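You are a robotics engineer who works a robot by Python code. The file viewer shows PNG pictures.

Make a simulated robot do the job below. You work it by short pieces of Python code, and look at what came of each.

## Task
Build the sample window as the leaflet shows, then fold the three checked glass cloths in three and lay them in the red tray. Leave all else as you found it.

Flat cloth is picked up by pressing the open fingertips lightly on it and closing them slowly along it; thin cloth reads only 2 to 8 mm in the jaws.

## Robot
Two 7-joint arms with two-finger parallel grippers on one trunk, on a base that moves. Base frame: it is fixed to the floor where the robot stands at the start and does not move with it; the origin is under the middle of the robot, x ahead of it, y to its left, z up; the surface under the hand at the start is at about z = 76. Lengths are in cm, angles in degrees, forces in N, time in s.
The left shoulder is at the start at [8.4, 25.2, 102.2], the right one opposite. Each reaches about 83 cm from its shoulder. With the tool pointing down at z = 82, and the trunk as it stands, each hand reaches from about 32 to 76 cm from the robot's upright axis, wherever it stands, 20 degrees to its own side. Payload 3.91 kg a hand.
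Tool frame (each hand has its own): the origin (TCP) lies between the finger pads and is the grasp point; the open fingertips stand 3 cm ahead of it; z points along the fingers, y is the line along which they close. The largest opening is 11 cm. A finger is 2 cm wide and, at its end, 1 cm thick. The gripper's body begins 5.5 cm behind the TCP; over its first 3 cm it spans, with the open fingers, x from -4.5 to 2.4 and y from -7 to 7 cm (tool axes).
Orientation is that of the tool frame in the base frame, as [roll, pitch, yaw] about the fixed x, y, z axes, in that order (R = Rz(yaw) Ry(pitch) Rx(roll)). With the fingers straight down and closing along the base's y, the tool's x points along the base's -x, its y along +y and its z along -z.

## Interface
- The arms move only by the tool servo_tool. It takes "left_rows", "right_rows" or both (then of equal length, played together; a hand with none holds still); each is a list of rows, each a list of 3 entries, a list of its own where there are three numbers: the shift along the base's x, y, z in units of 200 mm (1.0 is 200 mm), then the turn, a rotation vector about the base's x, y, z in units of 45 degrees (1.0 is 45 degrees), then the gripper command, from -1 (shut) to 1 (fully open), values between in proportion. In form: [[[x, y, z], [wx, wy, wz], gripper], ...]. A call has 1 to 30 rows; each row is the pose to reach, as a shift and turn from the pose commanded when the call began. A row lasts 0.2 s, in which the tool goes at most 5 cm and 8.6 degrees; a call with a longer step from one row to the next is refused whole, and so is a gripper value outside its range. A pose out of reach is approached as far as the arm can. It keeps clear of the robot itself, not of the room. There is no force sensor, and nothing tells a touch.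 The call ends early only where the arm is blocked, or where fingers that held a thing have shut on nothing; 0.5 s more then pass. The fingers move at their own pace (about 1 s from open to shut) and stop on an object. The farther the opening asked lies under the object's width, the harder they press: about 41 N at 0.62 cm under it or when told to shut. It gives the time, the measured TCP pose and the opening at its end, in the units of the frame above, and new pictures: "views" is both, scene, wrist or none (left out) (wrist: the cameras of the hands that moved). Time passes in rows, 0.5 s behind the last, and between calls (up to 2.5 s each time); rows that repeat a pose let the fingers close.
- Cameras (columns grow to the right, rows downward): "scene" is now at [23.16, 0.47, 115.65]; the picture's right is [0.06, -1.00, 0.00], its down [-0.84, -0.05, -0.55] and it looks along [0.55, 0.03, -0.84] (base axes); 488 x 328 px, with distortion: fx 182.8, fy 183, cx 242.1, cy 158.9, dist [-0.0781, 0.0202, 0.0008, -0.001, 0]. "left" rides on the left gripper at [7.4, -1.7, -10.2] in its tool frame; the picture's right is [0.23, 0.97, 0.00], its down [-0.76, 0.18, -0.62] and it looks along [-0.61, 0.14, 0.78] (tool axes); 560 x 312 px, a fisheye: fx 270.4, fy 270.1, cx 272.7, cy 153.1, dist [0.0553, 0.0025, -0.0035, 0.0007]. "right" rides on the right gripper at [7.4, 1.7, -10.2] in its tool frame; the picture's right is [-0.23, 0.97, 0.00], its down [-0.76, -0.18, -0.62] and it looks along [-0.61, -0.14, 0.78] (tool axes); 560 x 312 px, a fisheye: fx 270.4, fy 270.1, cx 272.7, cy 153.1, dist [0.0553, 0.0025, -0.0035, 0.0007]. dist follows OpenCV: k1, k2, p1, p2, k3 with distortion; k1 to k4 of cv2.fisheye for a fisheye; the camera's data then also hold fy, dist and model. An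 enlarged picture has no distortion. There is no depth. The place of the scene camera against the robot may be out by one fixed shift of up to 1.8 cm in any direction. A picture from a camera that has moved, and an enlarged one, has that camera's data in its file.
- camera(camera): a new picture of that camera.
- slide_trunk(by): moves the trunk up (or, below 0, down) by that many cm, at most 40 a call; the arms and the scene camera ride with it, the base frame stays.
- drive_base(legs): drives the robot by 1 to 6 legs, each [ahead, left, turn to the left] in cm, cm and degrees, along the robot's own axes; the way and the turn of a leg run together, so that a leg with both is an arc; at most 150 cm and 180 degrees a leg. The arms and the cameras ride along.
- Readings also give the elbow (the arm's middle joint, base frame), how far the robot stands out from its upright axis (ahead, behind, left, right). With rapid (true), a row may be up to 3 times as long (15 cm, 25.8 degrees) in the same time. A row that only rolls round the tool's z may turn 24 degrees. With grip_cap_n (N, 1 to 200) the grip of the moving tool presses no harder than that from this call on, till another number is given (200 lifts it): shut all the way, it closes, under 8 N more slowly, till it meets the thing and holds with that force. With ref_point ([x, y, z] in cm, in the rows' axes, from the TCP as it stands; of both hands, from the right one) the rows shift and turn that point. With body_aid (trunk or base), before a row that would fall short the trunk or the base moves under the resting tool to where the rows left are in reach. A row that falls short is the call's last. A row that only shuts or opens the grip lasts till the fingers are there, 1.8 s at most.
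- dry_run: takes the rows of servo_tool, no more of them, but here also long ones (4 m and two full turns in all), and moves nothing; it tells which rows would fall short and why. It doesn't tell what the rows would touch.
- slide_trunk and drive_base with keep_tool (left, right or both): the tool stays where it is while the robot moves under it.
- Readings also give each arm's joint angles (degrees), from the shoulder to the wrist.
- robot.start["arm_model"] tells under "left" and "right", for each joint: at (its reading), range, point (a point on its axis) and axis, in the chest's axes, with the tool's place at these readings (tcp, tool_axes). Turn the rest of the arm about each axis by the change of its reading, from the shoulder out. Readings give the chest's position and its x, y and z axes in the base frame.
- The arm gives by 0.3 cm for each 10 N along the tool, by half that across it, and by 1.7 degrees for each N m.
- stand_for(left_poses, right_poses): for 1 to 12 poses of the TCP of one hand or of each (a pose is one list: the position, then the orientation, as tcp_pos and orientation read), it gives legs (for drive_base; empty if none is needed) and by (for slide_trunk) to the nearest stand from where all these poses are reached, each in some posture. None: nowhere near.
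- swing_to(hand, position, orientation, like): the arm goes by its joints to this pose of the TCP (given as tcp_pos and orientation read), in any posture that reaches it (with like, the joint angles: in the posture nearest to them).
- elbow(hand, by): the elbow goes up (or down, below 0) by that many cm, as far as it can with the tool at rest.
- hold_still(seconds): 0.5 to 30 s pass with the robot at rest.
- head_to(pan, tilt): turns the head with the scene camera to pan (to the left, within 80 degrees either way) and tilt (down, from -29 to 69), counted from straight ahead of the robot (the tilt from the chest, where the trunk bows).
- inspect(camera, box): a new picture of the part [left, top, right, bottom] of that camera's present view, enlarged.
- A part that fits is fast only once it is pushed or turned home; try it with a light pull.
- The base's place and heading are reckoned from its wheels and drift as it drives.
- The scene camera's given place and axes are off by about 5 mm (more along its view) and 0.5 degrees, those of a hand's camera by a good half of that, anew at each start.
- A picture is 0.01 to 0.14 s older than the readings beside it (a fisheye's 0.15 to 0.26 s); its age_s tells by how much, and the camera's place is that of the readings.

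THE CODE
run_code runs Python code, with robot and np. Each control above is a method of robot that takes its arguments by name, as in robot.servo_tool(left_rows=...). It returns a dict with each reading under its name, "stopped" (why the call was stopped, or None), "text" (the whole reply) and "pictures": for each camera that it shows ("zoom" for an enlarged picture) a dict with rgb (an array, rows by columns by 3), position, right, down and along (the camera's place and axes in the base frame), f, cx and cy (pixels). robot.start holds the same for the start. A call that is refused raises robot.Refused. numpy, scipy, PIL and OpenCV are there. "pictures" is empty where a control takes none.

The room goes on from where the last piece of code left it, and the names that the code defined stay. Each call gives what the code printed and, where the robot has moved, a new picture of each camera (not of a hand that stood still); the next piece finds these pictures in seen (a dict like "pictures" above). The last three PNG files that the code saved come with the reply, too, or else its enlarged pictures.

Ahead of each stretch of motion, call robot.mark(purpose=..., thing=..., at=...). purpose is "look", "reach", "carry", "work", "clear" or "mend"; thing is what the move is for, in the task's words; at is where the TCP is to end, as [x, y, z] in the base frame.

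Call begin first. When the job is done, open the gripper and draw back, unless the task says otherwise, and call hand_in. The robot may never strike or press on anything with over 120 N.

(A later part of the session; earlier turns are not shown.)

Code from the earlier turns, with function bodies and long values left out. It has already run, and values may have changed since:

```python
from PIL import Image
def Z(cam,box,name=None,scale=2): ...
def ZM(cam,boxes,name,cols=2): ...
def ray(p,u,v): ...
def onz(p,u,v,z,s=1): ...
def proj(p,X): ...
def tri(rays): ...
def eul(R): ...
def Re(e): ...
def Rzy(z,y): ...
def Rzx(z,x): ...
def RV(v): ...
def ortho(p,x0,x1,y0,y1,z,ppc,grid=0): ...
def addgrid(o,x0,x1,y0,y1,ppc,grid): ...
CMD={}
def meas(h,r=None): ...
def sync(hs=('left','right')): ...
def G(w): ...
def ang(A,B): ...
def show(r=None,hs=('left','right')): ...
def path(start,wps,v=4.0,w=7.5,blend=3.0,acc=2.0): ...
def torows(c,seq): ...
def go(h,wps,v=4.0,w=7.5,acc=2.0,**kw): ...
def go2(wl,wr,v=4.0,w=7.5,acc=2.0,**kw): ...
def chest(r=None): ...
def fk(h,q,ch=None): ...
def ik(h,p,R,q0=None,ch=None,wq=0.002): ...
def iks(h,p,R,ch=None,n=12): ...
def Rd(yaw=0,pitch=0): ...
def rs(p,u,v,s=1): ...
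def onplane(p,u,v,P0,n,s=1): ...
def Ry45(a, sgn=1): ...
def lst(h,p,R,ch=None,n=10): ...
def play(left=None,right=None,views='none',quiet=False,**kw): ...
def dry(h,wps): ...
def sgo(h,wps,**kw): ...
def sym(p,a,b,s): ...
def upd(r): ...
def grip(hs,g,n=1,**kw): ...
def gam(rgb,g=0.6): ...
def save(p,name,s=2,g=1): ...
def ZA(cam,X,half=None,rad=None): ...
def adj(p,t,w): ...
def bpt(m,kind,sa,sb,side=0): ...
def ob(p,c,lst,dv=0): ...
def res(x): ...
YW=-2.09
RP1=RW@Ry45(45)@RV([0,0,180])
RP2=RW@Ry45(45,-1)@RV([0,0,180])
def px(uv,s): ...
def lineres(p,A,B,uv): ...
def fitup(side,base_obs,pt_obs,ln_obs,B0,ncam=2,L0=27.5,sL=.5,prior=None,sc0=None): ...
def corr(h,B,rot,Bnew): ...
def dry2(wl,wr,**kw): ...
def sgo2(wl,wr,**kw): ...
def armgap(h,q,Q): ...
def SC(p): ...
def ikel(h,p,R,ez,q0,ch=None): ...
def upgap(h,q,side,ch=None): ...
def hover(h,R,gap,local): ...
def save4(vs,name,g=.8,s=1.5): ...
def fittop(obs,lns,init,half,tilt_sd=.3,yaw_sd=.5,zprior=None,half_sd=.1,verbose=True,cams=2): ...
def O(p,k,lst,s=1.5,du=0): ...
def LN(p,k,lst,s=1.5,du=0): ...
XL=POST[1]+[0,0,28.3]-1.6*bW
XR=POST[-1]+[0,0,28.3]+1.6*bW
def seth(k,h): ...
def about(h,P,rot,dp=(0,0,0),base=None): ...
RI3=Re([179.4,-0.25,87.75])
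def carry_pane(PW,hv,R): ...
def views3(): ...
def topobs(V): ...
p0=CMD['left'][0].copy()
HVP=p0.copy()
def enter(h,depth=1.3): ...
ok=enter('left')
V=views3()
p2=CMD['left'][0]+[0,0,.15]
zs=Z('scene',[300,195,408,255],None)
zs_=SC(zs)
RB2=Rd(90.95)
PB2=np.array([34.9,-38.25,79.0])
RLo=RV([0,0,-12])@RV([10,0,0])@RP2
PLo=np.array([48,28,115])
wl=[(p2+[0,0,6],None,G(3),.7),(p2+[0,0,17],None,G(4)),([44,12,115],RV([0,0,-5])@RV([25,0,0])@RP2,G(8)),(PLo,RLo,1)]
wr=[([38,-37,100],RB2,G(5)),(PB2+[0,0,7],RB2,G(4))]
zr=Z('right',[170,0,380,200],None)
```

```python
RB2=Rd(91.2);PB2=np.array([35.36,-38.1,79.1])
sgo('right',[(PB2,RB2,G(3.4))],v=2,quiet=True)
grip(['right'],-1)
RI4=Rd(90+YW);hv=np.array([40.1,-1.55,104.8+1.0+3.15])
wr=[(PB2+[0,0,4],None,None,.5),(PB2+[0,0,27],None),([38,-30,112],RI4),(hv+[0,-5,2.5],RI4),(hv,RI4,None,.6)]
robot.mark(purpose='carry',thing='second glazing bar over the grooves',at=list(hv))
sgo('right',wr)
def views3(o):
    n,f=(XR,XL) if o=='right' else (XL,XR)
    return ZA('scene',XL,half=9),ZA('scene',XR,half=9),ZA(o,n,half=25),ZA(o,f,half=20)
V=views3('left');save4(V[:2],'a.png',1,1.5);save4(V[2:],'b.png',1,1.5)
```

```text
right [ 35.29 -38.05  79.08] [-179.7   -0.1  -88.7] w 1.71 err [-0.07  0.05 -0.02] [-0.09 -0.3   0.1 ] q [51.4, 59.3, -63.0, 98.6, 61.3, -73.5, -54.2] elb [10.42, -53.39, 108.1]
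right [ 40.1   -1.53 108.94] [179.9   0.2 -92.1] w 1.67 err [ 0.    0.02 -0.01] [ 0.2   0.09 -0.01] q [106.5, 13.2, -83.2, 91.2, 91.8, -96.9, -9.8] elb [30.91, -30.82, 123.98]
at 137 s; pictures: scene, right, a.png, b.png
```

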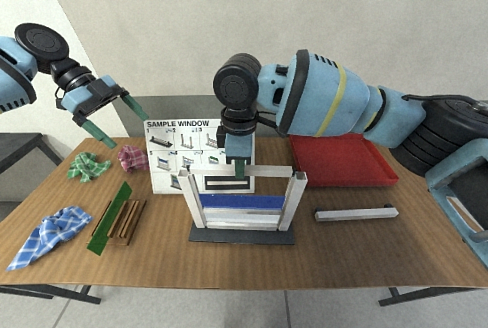

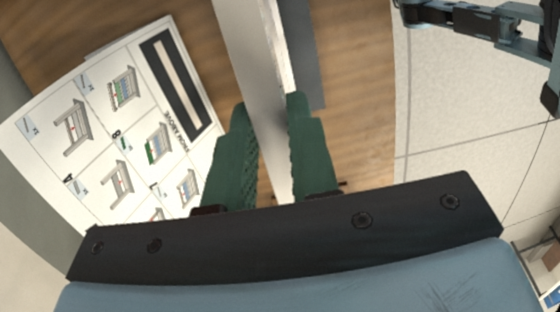

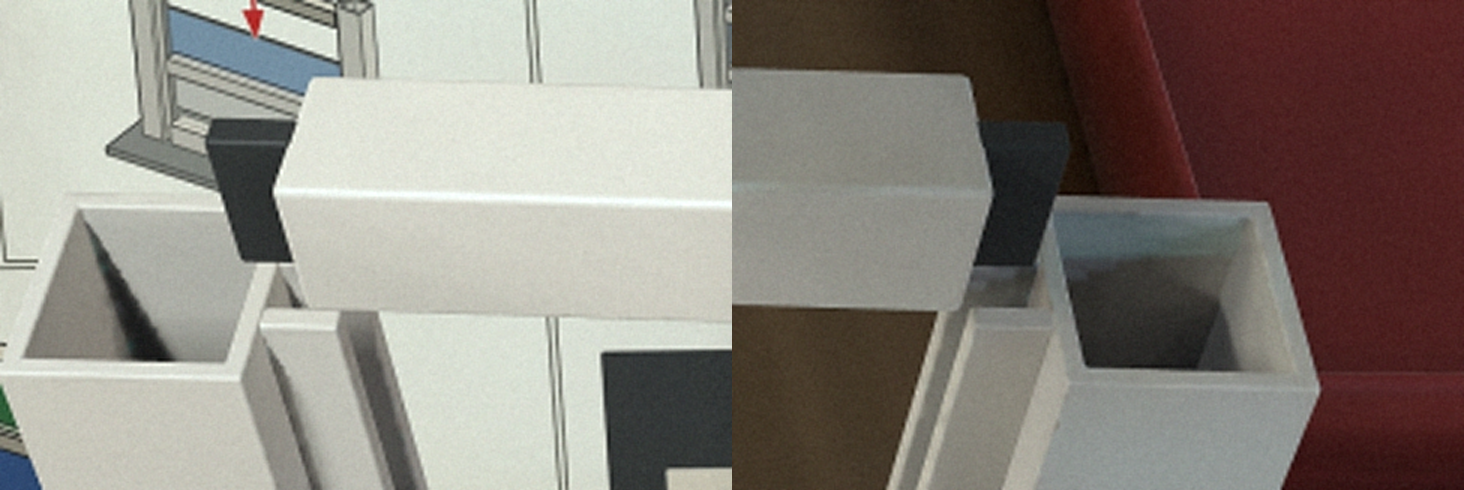

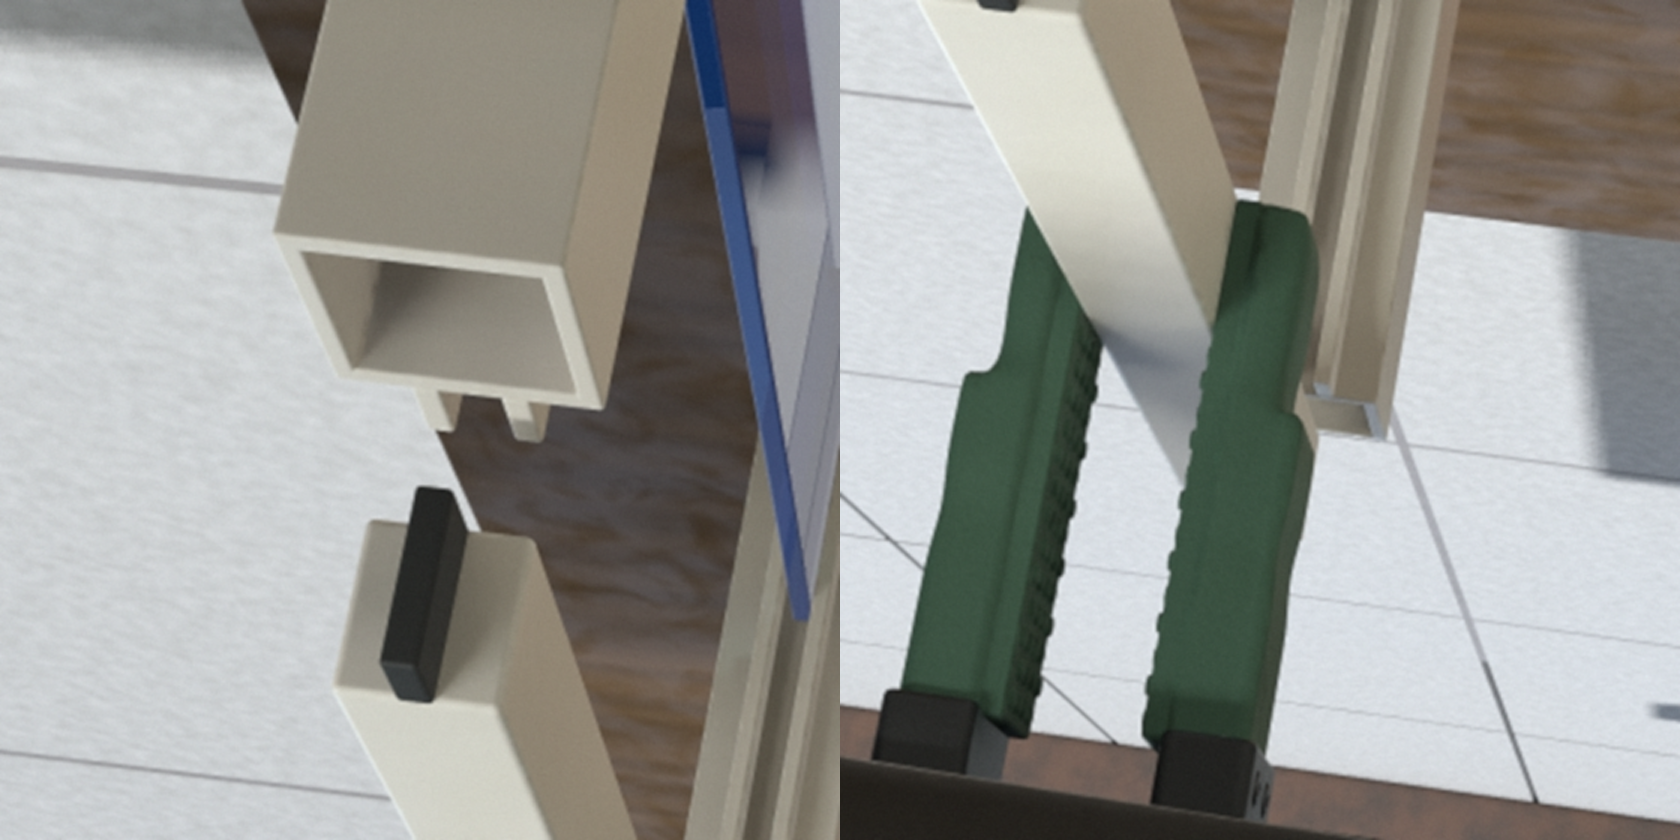

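```python
def topobsL(V):
    o=O(V[0],0,[(('U',1,-1.4,-1.4),(241,379)),(('U',1,1.4,1.4),(66,192)),(('U',1,-.6,-2.37),(337,326)),(('U',1,-.35,-2.37),(340,309))])
    o+=O(V[1],0,[(('U',-1,-1.4,1.4),(1320,388)),(('U',-1,-1.4,-1.4),(1070,384)),(('U',-1,1.4,1.4),(1268,203)),(('U',-1,-.6,-2.37),(975,326)),(('U',-1,-.35,-2.37),(973,309))],du=732)
    o+=O(V[2],1,[(('U',1,-1.4,1.4),(275,233)),(('U',1,1.4,1.4),(564,268)),(('U',1,1.4,-1.4),(603,409)),(('U',1,-1.4,-1.4),(338,378)),(('U',1,-.6,-2.37),(433,429)),(('U',1,-.35,-2.37),(453,431)),(('U',1,.35,-2.37),(517,438)),(('U',1,.6,-2.37),(541,441))])
    o+=O(V[3],1,[(('U',-1,1.4,1.4),(1388,440)),(('U',-1,1.4,-1.4),(1376,403)),(('U',-1,.35,-2.37),(1316,385)),(('U',-1,.6,-2.37),(1328,386))],du=840)
    return o
obs=topobsL(V)+O(V[0],0,[(('P',1,.9,0,2),(310,76)),(('P',1,-.9,0,2),(273,190)),(('P',1,-.9,0,0),(309,306)),(('P',1,-.18,.9,0),(242,261))])
obs+=O(V[1],0,[(('P',-1,.9,0,2),(965,74)),(('P',-1,-.9,0,2),(993,192)),(('P',-1,-.9,0,0),(959,310)),(('P',-1,-.18,.9,0),(1033,265))],du=732)
obs+=O(V[2],1,[(('P',1,-.9,0,0),(370,520)),(('P',1,.9,0,0),(534,539)),(('P',1,-.9,0,2),(335,687)),(('P',1,.9,0,2),(497,705)),(('P',1,-.18,.9,0),(417,487)),(('P',1,.18,.9,0),(450,490))])
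lns=LN(V[3],1,[(('P',1,-.9,0,2),('P',-1,-.9,0,2),(1100,337)),(('P',1,-.9,0,2),('P',-1,-.9,0,2),(1185,485)),(('P',1,.9,0,2),('P',-1,.9,0,2),(1212,325)),(('P',1,.9,0,0),('P',-1,.9,0,0),(1236,200))],du=840)
Ce,mid,rot=fittop(obs,lns,[0,0,1],12.2,tilt_sd=.6,yaw_sd=.8)
```

```text
tops [0.08 0.2  0.2 ] [ 0.09 -0.23  0.31] span 29.84 | part off [-0.26  0.21  1.02] rot [ 0.18 -0.04 -0.17] half 12.31
ends off: left [-0.27 -1.    1.06] right [-0.24  1.43  0.98]
res [-3.   1.  -0.7  1.7 -1.   2.3  0.3  2.8  0.2  0.8  1.2 -0.6 -0.1 -0.5
 -0.3  0.1 -1.2  0.2  1.4  3.2 -0.  -0.5  0.3 -1.5  1.2  0.6 -0.6  0.9
  1.3  1.2  1.4  1.   0.7  0.7 -0.4  1.4  0.1  0.7 -0.3 -1.2  0.6 -0.8
  1.4 -3.1 -0.1 -0.8  0.  -0.   3.4 -3.4  2.5 -1.2  0.4  1.1 -0.3  0.4
 -2.7 -0.7 -3.  -3.1 -1.5 -3.3 -3.2  1.   1.4  2.  -0.6 -1.3  0.2 -0.8
 -0.2  1.9 -0.4 -2. ] cams [ 0.22 -1.07  0.46  0.24  0.04  0.17 -0.04  0.72  0.38 -0.39 -0.3  -0.53]
at 137 s; pictures: none, as the robot has not moved
```

```python
pn,Rn=corr('right',Ce,rot*[0,0,0],mid+[0,0,.35])
robot.mark(purpose='carry',thing='second glazing bar into the grooves',at=list(pn))
go('right',[(pn,Rn)],v=1.0)
V=views3('left');save4(V[:2],'a.png',1,1.5);save4(V[2:],'b.png',1,1.5)
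```

```text
right [ 40.36  -1.77 108.28] [179.9   0.2 -92.1] w 1.67 err [ 0.   -0.01 -0.  ] [ 0.2   0.09 -0.01] q [105.9, 13.5, -83.6, 91.0, 91.2, -96.4, -10.3] elb [30.89, -30.98, 123.68]
at 138 s; pictures: scene, right, a.png, b.png
```

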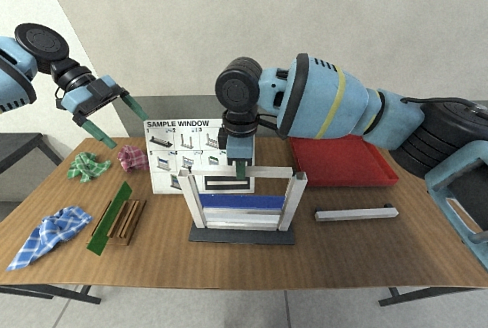

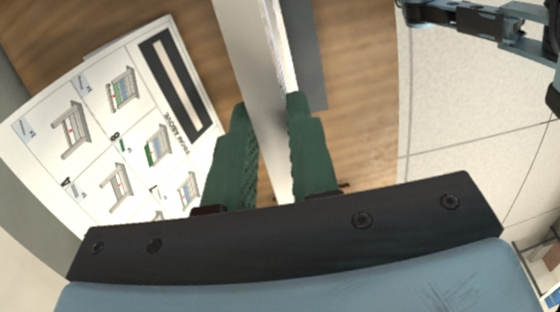

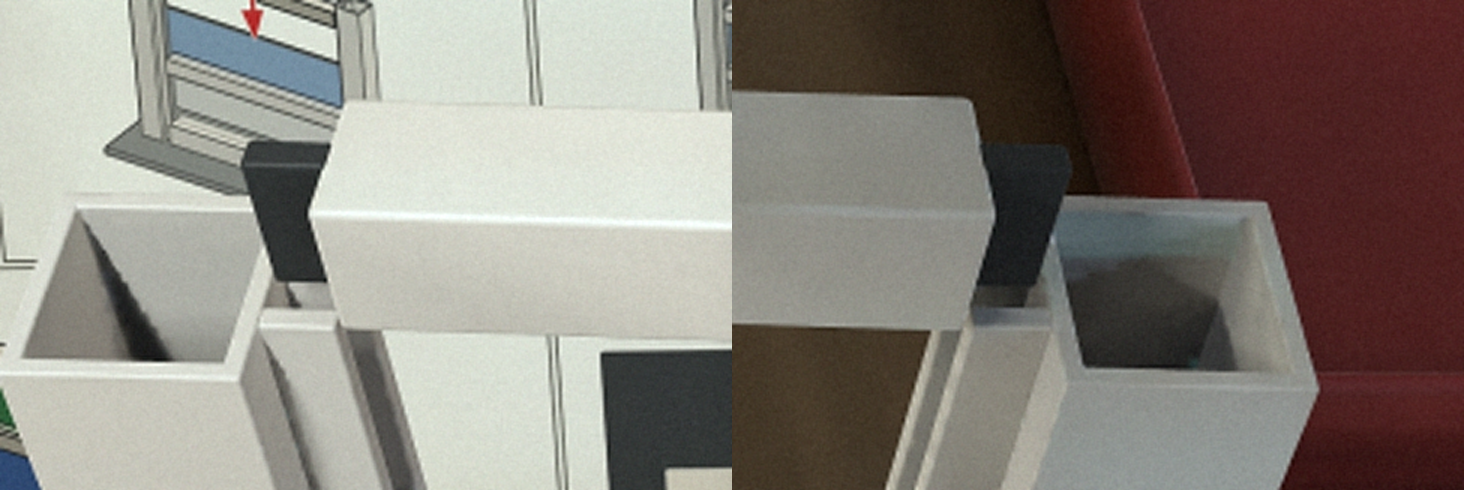

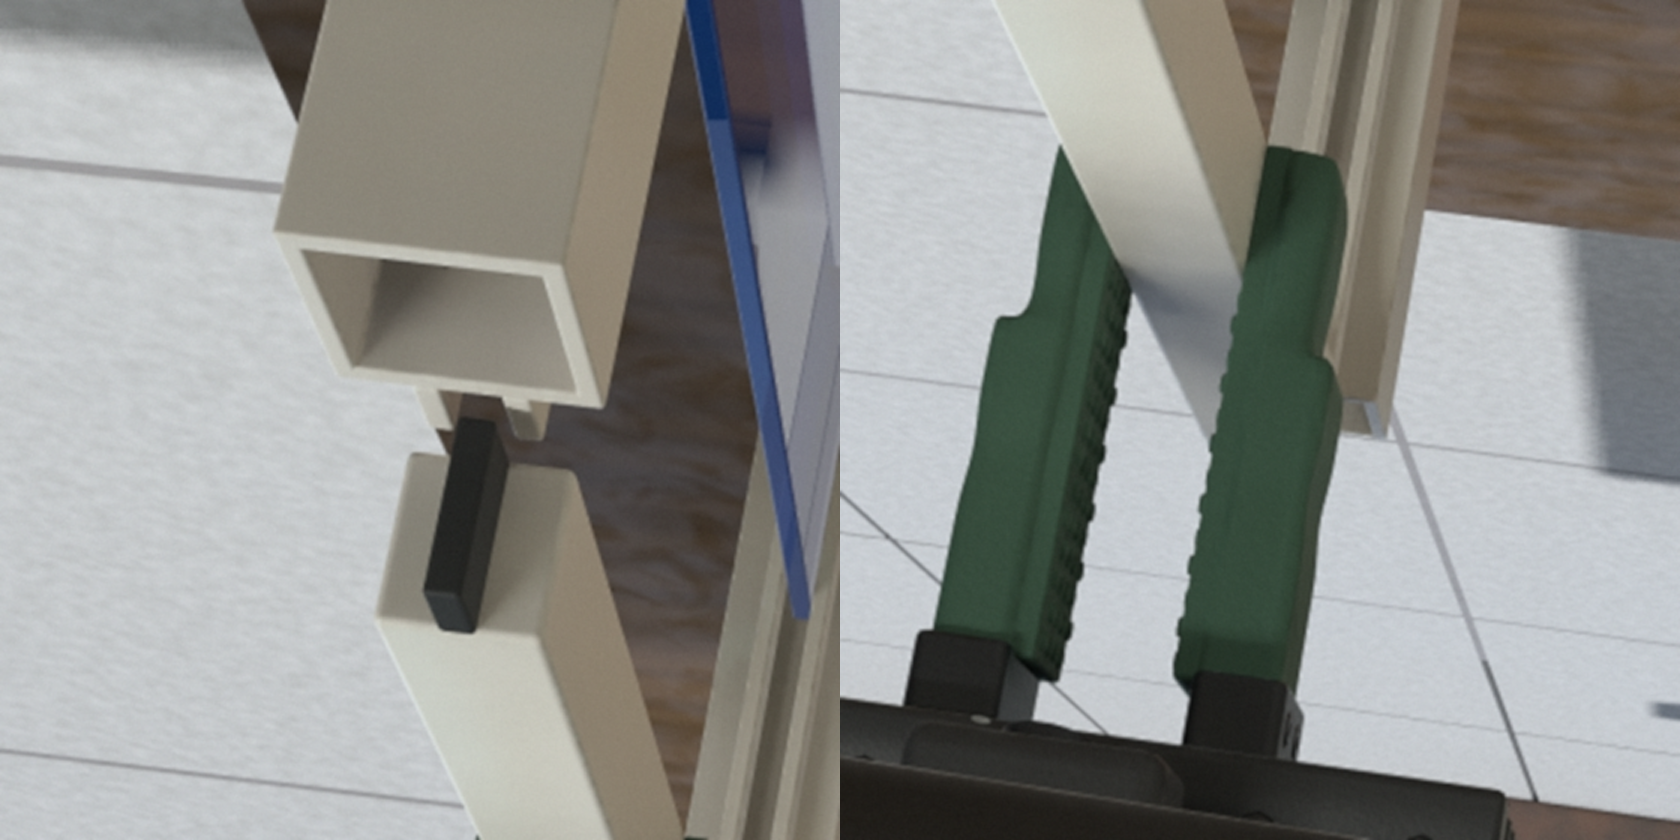

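```python
p0=CMD['right'][0].copy()
robot.mark(purpose='work',thing='second glazing bar down the grooves',at=list(p0-[0,0,9.5]))
ok=enter('right',1.0);print(ok)
V=views3('left');save4(V[:2],'a.png',1,1.5)
```

```text
right [ 40.34  -1.76 107.22] [179.9   0.2 -92.1] w 1.67 err [-0.02  0.   -0.06] [ 0.2   0.09 -0.01] q [104.9, 13.6, -84.1, 91.3, 90.2, -95.7, -10.2] elb [30.88, -31.0, 123.1]
True
at 139 s; pictures: scene, right, a.png
```

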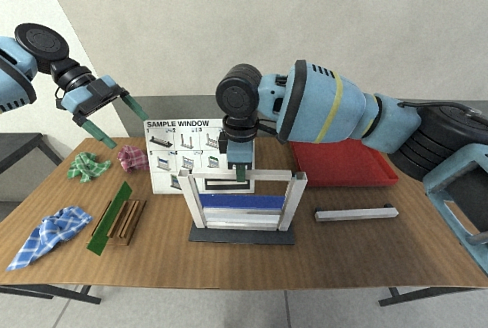

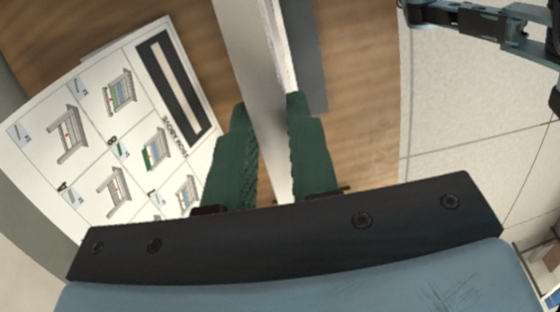

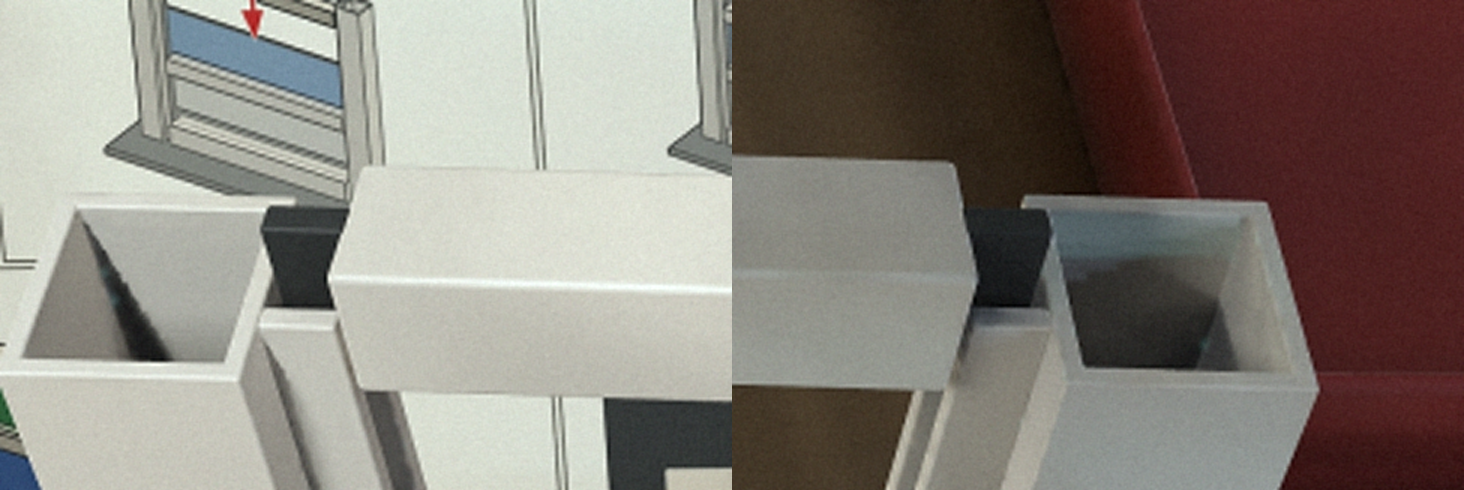

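```python
go('right',[(p0+[0,0,-8.6],None),(p0+[0,0,-9.9],None,None,.35)],v=1.8)
zs=Z('scene',[170,165,320,255],'b.png',2.5)
```

```text
right [40.38 -1.74 98.92] [180.    0.2 -92. ] w 1.67 err [0.02 0.02 0.54] [ 0.2  -0.01  0.09] q [97.9, 13.6, -89.6, 90.6, 83.2, -88.7, -10.9] elb [30.7, -30.99, 118.8]
at 141 s; pictures: scene, right, b.png
```

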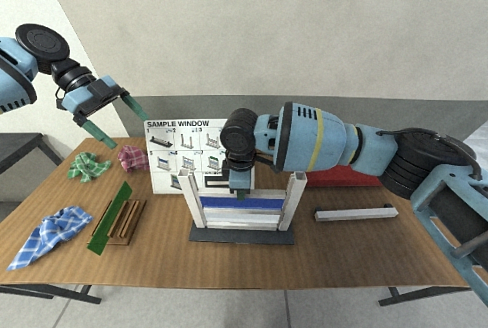

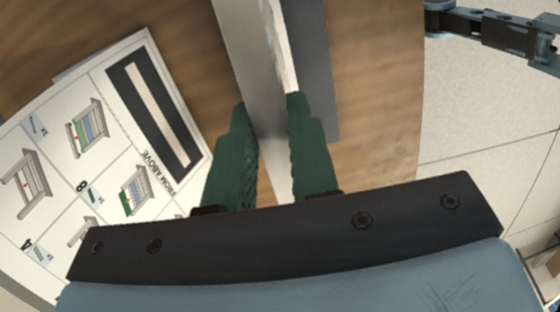

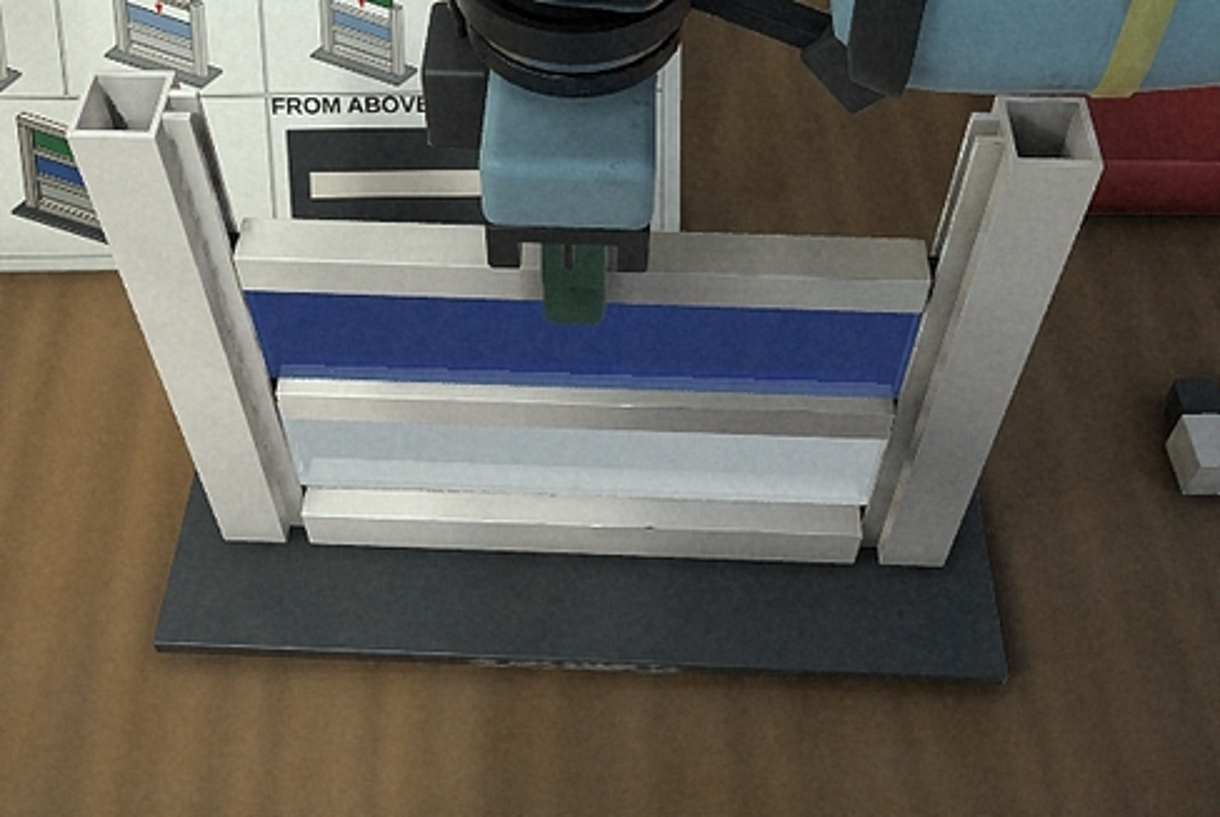

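```python
robot.mark(purpose='clear',thing='second glazing bar',at=[47,-31,115])
p2=CMD['right'][0]+[0,0,.54]
play(right=[(p2,CMD['right'][1],G(4))],quiet=True)
RRo=RV([0,0,8])@RV([-10,0,0])@RP1;PRo=np.array([47,-31,115.])
wr=[(p2+[0,0,5],None,G(4),.7),(p2+[0,0,13],None,G(5)),([44,-16,115],RV([0,0,4])@RV([-25,0,0])@RP1,G(8)),(PRo,RRo,1)]
PW=np.array([42.8,45.1,83.6]);RWp=Rd(-0.3)
wl=[([44,40,106],Rd(-50),G(6)),(PW+[0,0,8],RWp,G(2.8))]
robot.mark(purpose='reach',thing='green pane in the rack',at=list(PW))
sgo2(wl,wr)
zl=Z('left',[190,0,360,190],None)
Image.fromarray(ortho(zl,35,57,39,52,84.0,45,1)).save('a.png')
```

```text
left [42.83 45.07 91.52] [179.8  -0.3 179.6] w 2.77 err [ 0.03 -0.03 -0.08] [ 0.2  0.3 -0.1] q [105.9, 63.3, -113.1, 85.5, 92.3, -68.2, 21.3] elb [15.3, 52.81, 122.02]
right [ 46.93 -30.97 115.02] [-179.4   34.9  -83.9] w 10.98 err [-0.07  0.03  0.02] [-0.09 -0.14 -0.19] q [96.9, 52.9, -63.3, 79.7, 114.1, -95.1, -64.7] elb [20.01, -51.1, 121.1]
at 146 s; pictures: scene, right, left, a.png
```

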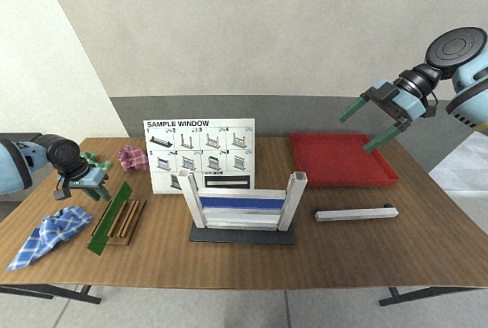

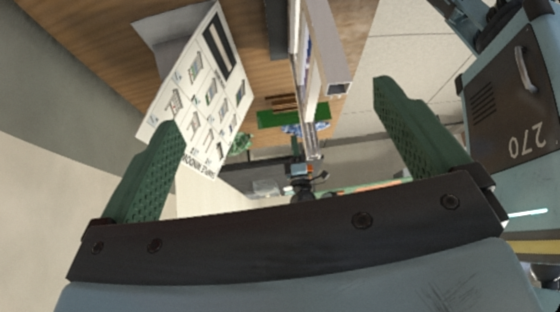

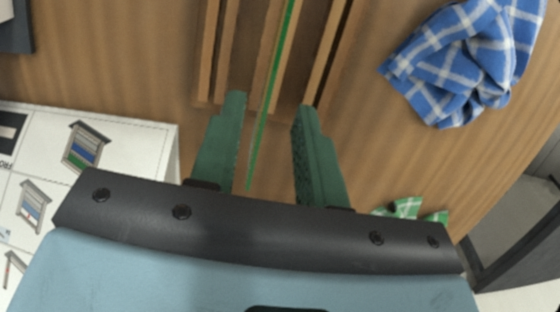

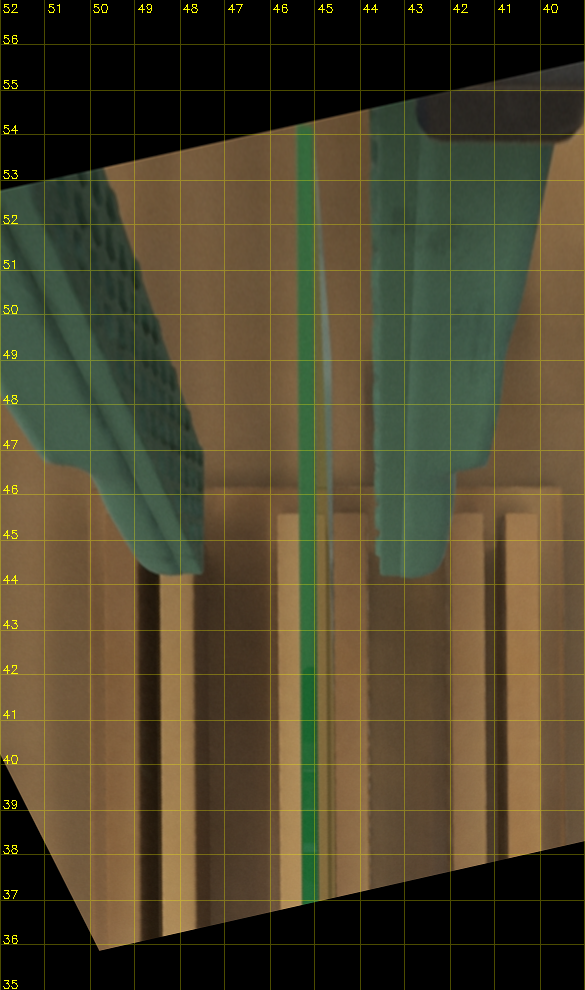

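```python
PW=np.array([42.75,45.12,83.6]);RWp=Rd(0.3)
robot.mark(purpose='reach',thing='green pane',at=list(PW))
sgo('left',[(PW,RWp,G(2.4))],v=2.2,quiet=True)
grip(['left'],-1)
hv=HVP+[0,0,.55]
robot.mark(purpose='carry',thing='green pane over the grooves',at=list(hv))
carry_pane(PW,hv,RI3)
V=views3('right');save4(V[:2],'a.png',1,1.5);save4(V[2:],'b.png',1,1.5)
```

```text
left [42.76 45.15 83.55] [ 179.7    0.1 -179.6] w 0.38 err [ 0.01  0.03 -0.05] [ 0.3 -0.1  0.1] q [97.1, 58.5, -115.4, 78.4, 92.1, -57.8, 20.7] elb [17.2, 51.21, 118.79]
left [ 40.72  -2.55 112.12] [179.4  -0.5  87.9] w 0.34 err [ 0.04 -0.   -0.06] [ 0.25 -0.01  0.15] q [122.7, 8.5, -98.4, 85.5, 107.2, -86.2, -16.9] elb [29.89, 26.2, 132.39]
at 153 s; pictures: scene, left, a.png, b.png
```

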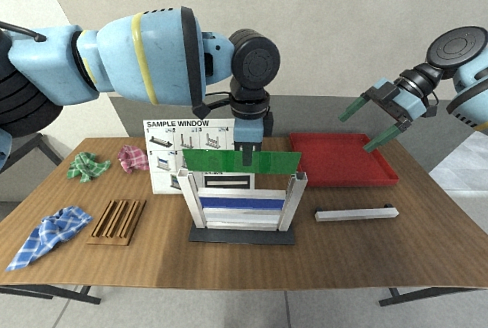

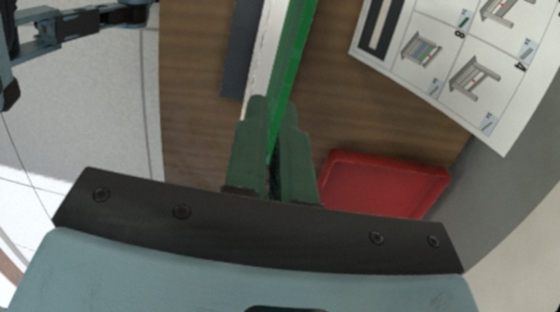

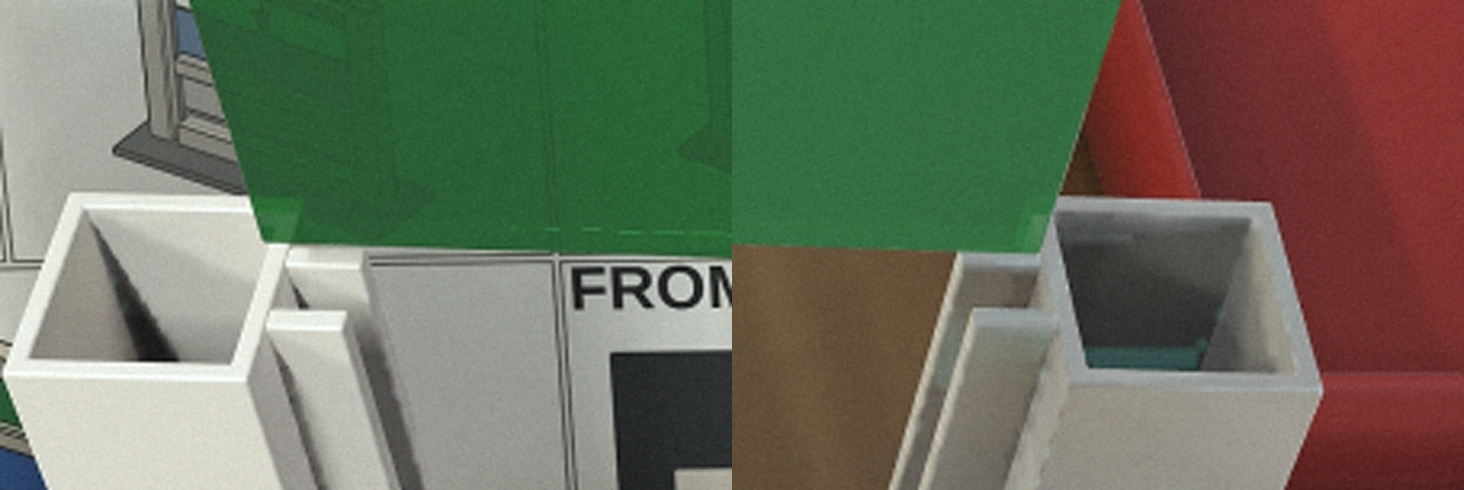

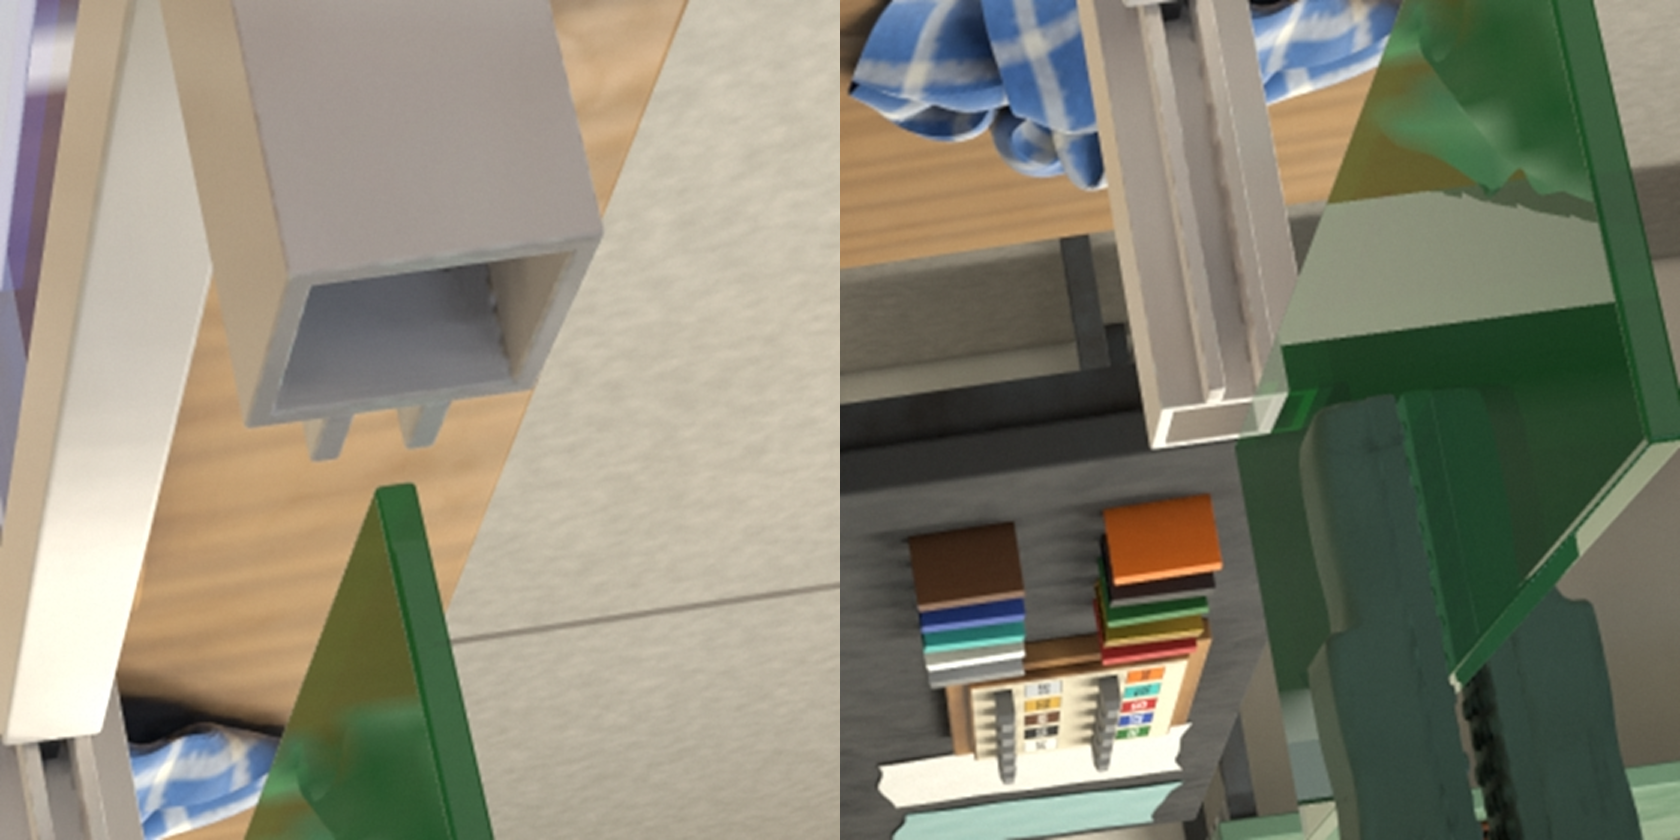

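```python
def topobsG(V):
    o=O(V[0],0,[(('U',1,-1.4,1.4),(5,374)),(('U',1,-1.4,-1.4),(248,380)),(('U',1,1.4,1.4),(71,193)),(('U',1,-.6,-2.37),(344,326)),(('U',1,-.35,-2.37),(347,310)),(('U',1,.35,-2.37),(361,265))])
    o+=O(V[1],0,[(('U',-1,-1.4,1.4),(1323,391)),(('U',-1,-1.4,-1.4),(1072,385)),(('U',-1,1.4,1.4),(1271,203)),(('U',-1,-.6,-2.37),(976,326)),(('U',-1,-.35,-2.37),(973,309)),(('U',-1,.35,-2.37),(961,264))],du=732)
    o+=O(V[2],1,[(('U',-1,1.4,1.4),(290,277)),(('U',-1,-1.4,1.4),(602,233)),(('U',-1,-1.4,-1.4),(531,389)),(('U',-1,1.4,-1.4),(247,427)),(('U',-1,.6,-2.37),(311,460)),(('U',-1,.35,-2.37),(337,458)),(('U',-1,-.35,-2.37),(407,449)),(('U',-1,-.6,-2.37),(432,446))])
    o+=O(V[3],1,[(('U',1,1.4,-1.4),(1161,408)),(('U',1,1.4,1.4),(1152,449)),(('U',1,.6,-2.37),(1212,390)),(('U',1,.35,-2.37),(1225,388))],du=840)
    return o
obs=topobsG(V)+O(V[0],0,[(('P',1,-.2,0,0),(263,242))])+O(V[1],0,[(('P',-1,-.2,0,0),(1037,254))],du=732)+O(V[2],1,[(('P',-1,.2,0,0),(375,488)),(('P',-1,-.2,0,0),(414,483))])+O(V[3],1,[(('P',1,.2,0,0),(1235,448))],du=840)
lns=LN(V[0],0,[(('P',1,-.2,0,0),('P',1,-.2,0,7),(189,0))])+LN(V[1],0,[(('P',-1,-.2,0,0),('P',-1,-.2,0,7),(1120,0))],du=732)+LN(V[2],1,[(('P',-1,-.2,0,0),('P',-1,-.2,0,7),(495,839))])+LN(V[3],1,[(('P',-1,.2,0,0),('P',-1,.2,0,7),(1648,441))],du=840)
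Ce,mid,rot=fittop(obs,lns,[0,0,.9],13.18,tilt_sd=.6,yaw_sd=.8)
pn,Rn=corr('left',Ce,rot*[0,0,0],mid+[0,0,.35])
robot.mark(purpose='carry',thing='green pane into the grooves',at=list(pn))
go('left',[(pn,Rn)],v=1.0)
V=views3('right');save4(V[:2],'a.png',1,1.5);save4(V[2:],'b.png',1,1.5)
```

```text
tops [0.08 0.17 0.64] [ 0.07 -0.09  0.05] span 29.66 | part off [0.06 0.1  0.82] rot [ 0.47 -0.21 -0.1 ] half 13.21
ends off: left [ 0.06 -0.11  0.93] right [0.05 0.32 0.71]
res [-0.9 -0.2 -1.8 -1.  -0.5  0.   0.5  0.5  1.7  0.3  1.2  0.1  0.  -0.3
  0.2 -1.  -0.  -0.3 -1.  -0.1 -1.3 -0.1  0.5 -1.2  0.6 -1.1 -0.7 -0.7
  0.1 -1.3  0.7 -0.4  1.6  1.3  0.6  0.4 -0.3  0.  -0.6 -0.3  0.9  1.1
  0.7 -0.3 -0.9 -0.6 -0.3 -0.6  0.5  0.4  0.4  2.6 -1.   1.2 -0.2  0.8
 -0.5  0.5 -0.3  1.   0.7  0.1] cams [ 0.25 -0.98  0.18  0.19 -0.13  0.16 -0.1  -0.32 -0.13  0.49  0.2  -0.08]
left [ 40.65  -2.62 111.6 ] [179.4  -0.5  87.9] w 0.34 err [ 0.03  0.03 -0.12] [ 0.25 -0.01  0.15] q [122.3, 8.4, -98.6, 85.8, 106.7, -85.8, -16.6] elb [29.88, 26.2, 132.09]
at 154 s; pictures: scene, left, a.png, b.png
```

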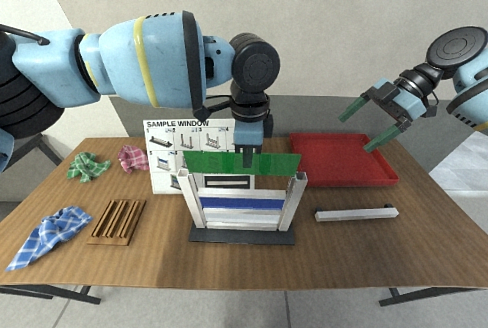

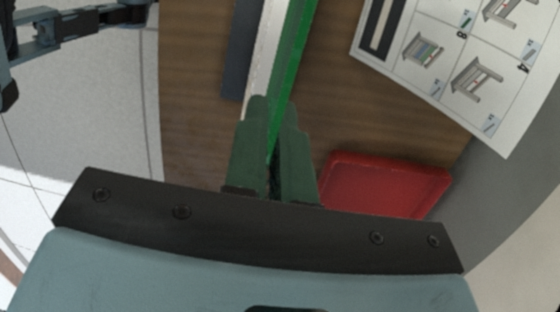

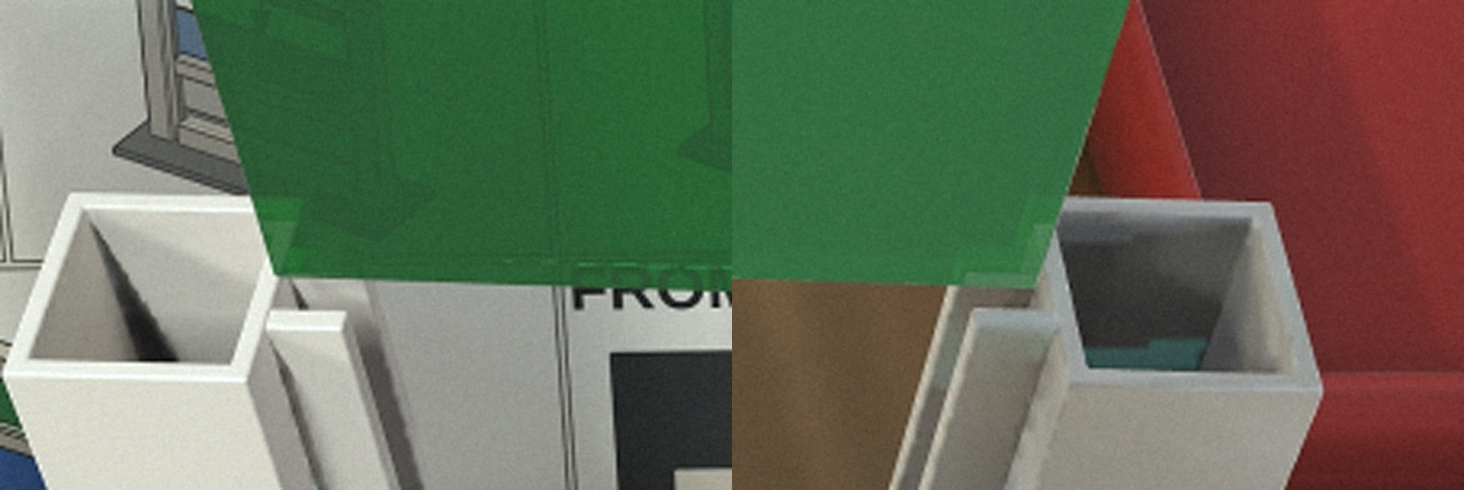

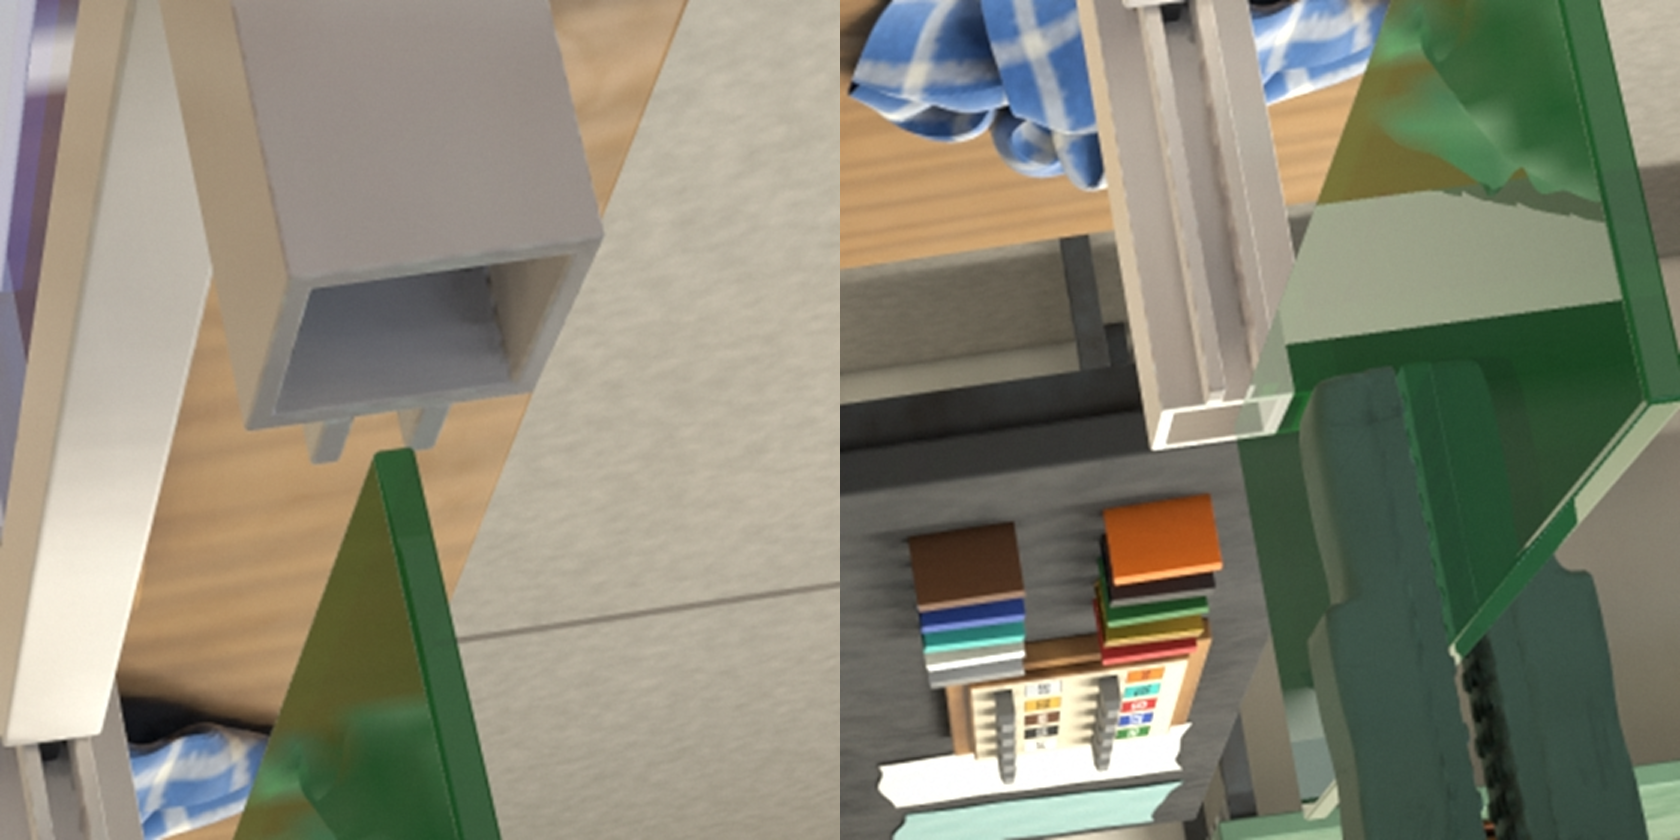

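```python
CMD0=CMD['left'][0].copy();p0=CMD0+[0,-.04,0]
robot.mark(purpose='work',thing='green pane down the grooves',at=list(p0-[0,0,7.5]))
go('left',[(p0-[0,0,1.2],None)],v=.45,acc=1)
p,R=meas('left');ok=p[2]-CMD['left'][0][2]<.12 and ang(R,CMD['left'][1])<.6;print(ok)
V=views3('right');save4(V[:2],'a.png',1,1.5)
if ok:
    go('left',[(p0+[0.03,0,-6.4],None),(p0+[0.03,0,-7.7],None,None,.35)],v=1.8)
    zs=Z('scene',[165,155,325,255],'b.png',2.5)
```

```text
left [ 40.61  -2.68 110.47] [179.4  -0.5  87.9] w 0.34 err [-0.01  0.01 -0.05] [ 0.25 -0.01  0.15] q [121.2, 8.4, -99.1, 86.3, 105.7, -84.9, -16.2] elb [30.09, 26.2, 131.51]
True
left [ 40.71  -2.65 104.12] [179.4  -0.2  87.8] w 0.34 err [0.06 0.04 0.1 ] [-0.05  0.    0.05] q [115.7, 8.2, -103.1, 87.5, 100.7, -79.1, -15.1] elb [30.78, 26.11, 128.29]
at 157 s; pictures: scene, left, a.png, b.png
```

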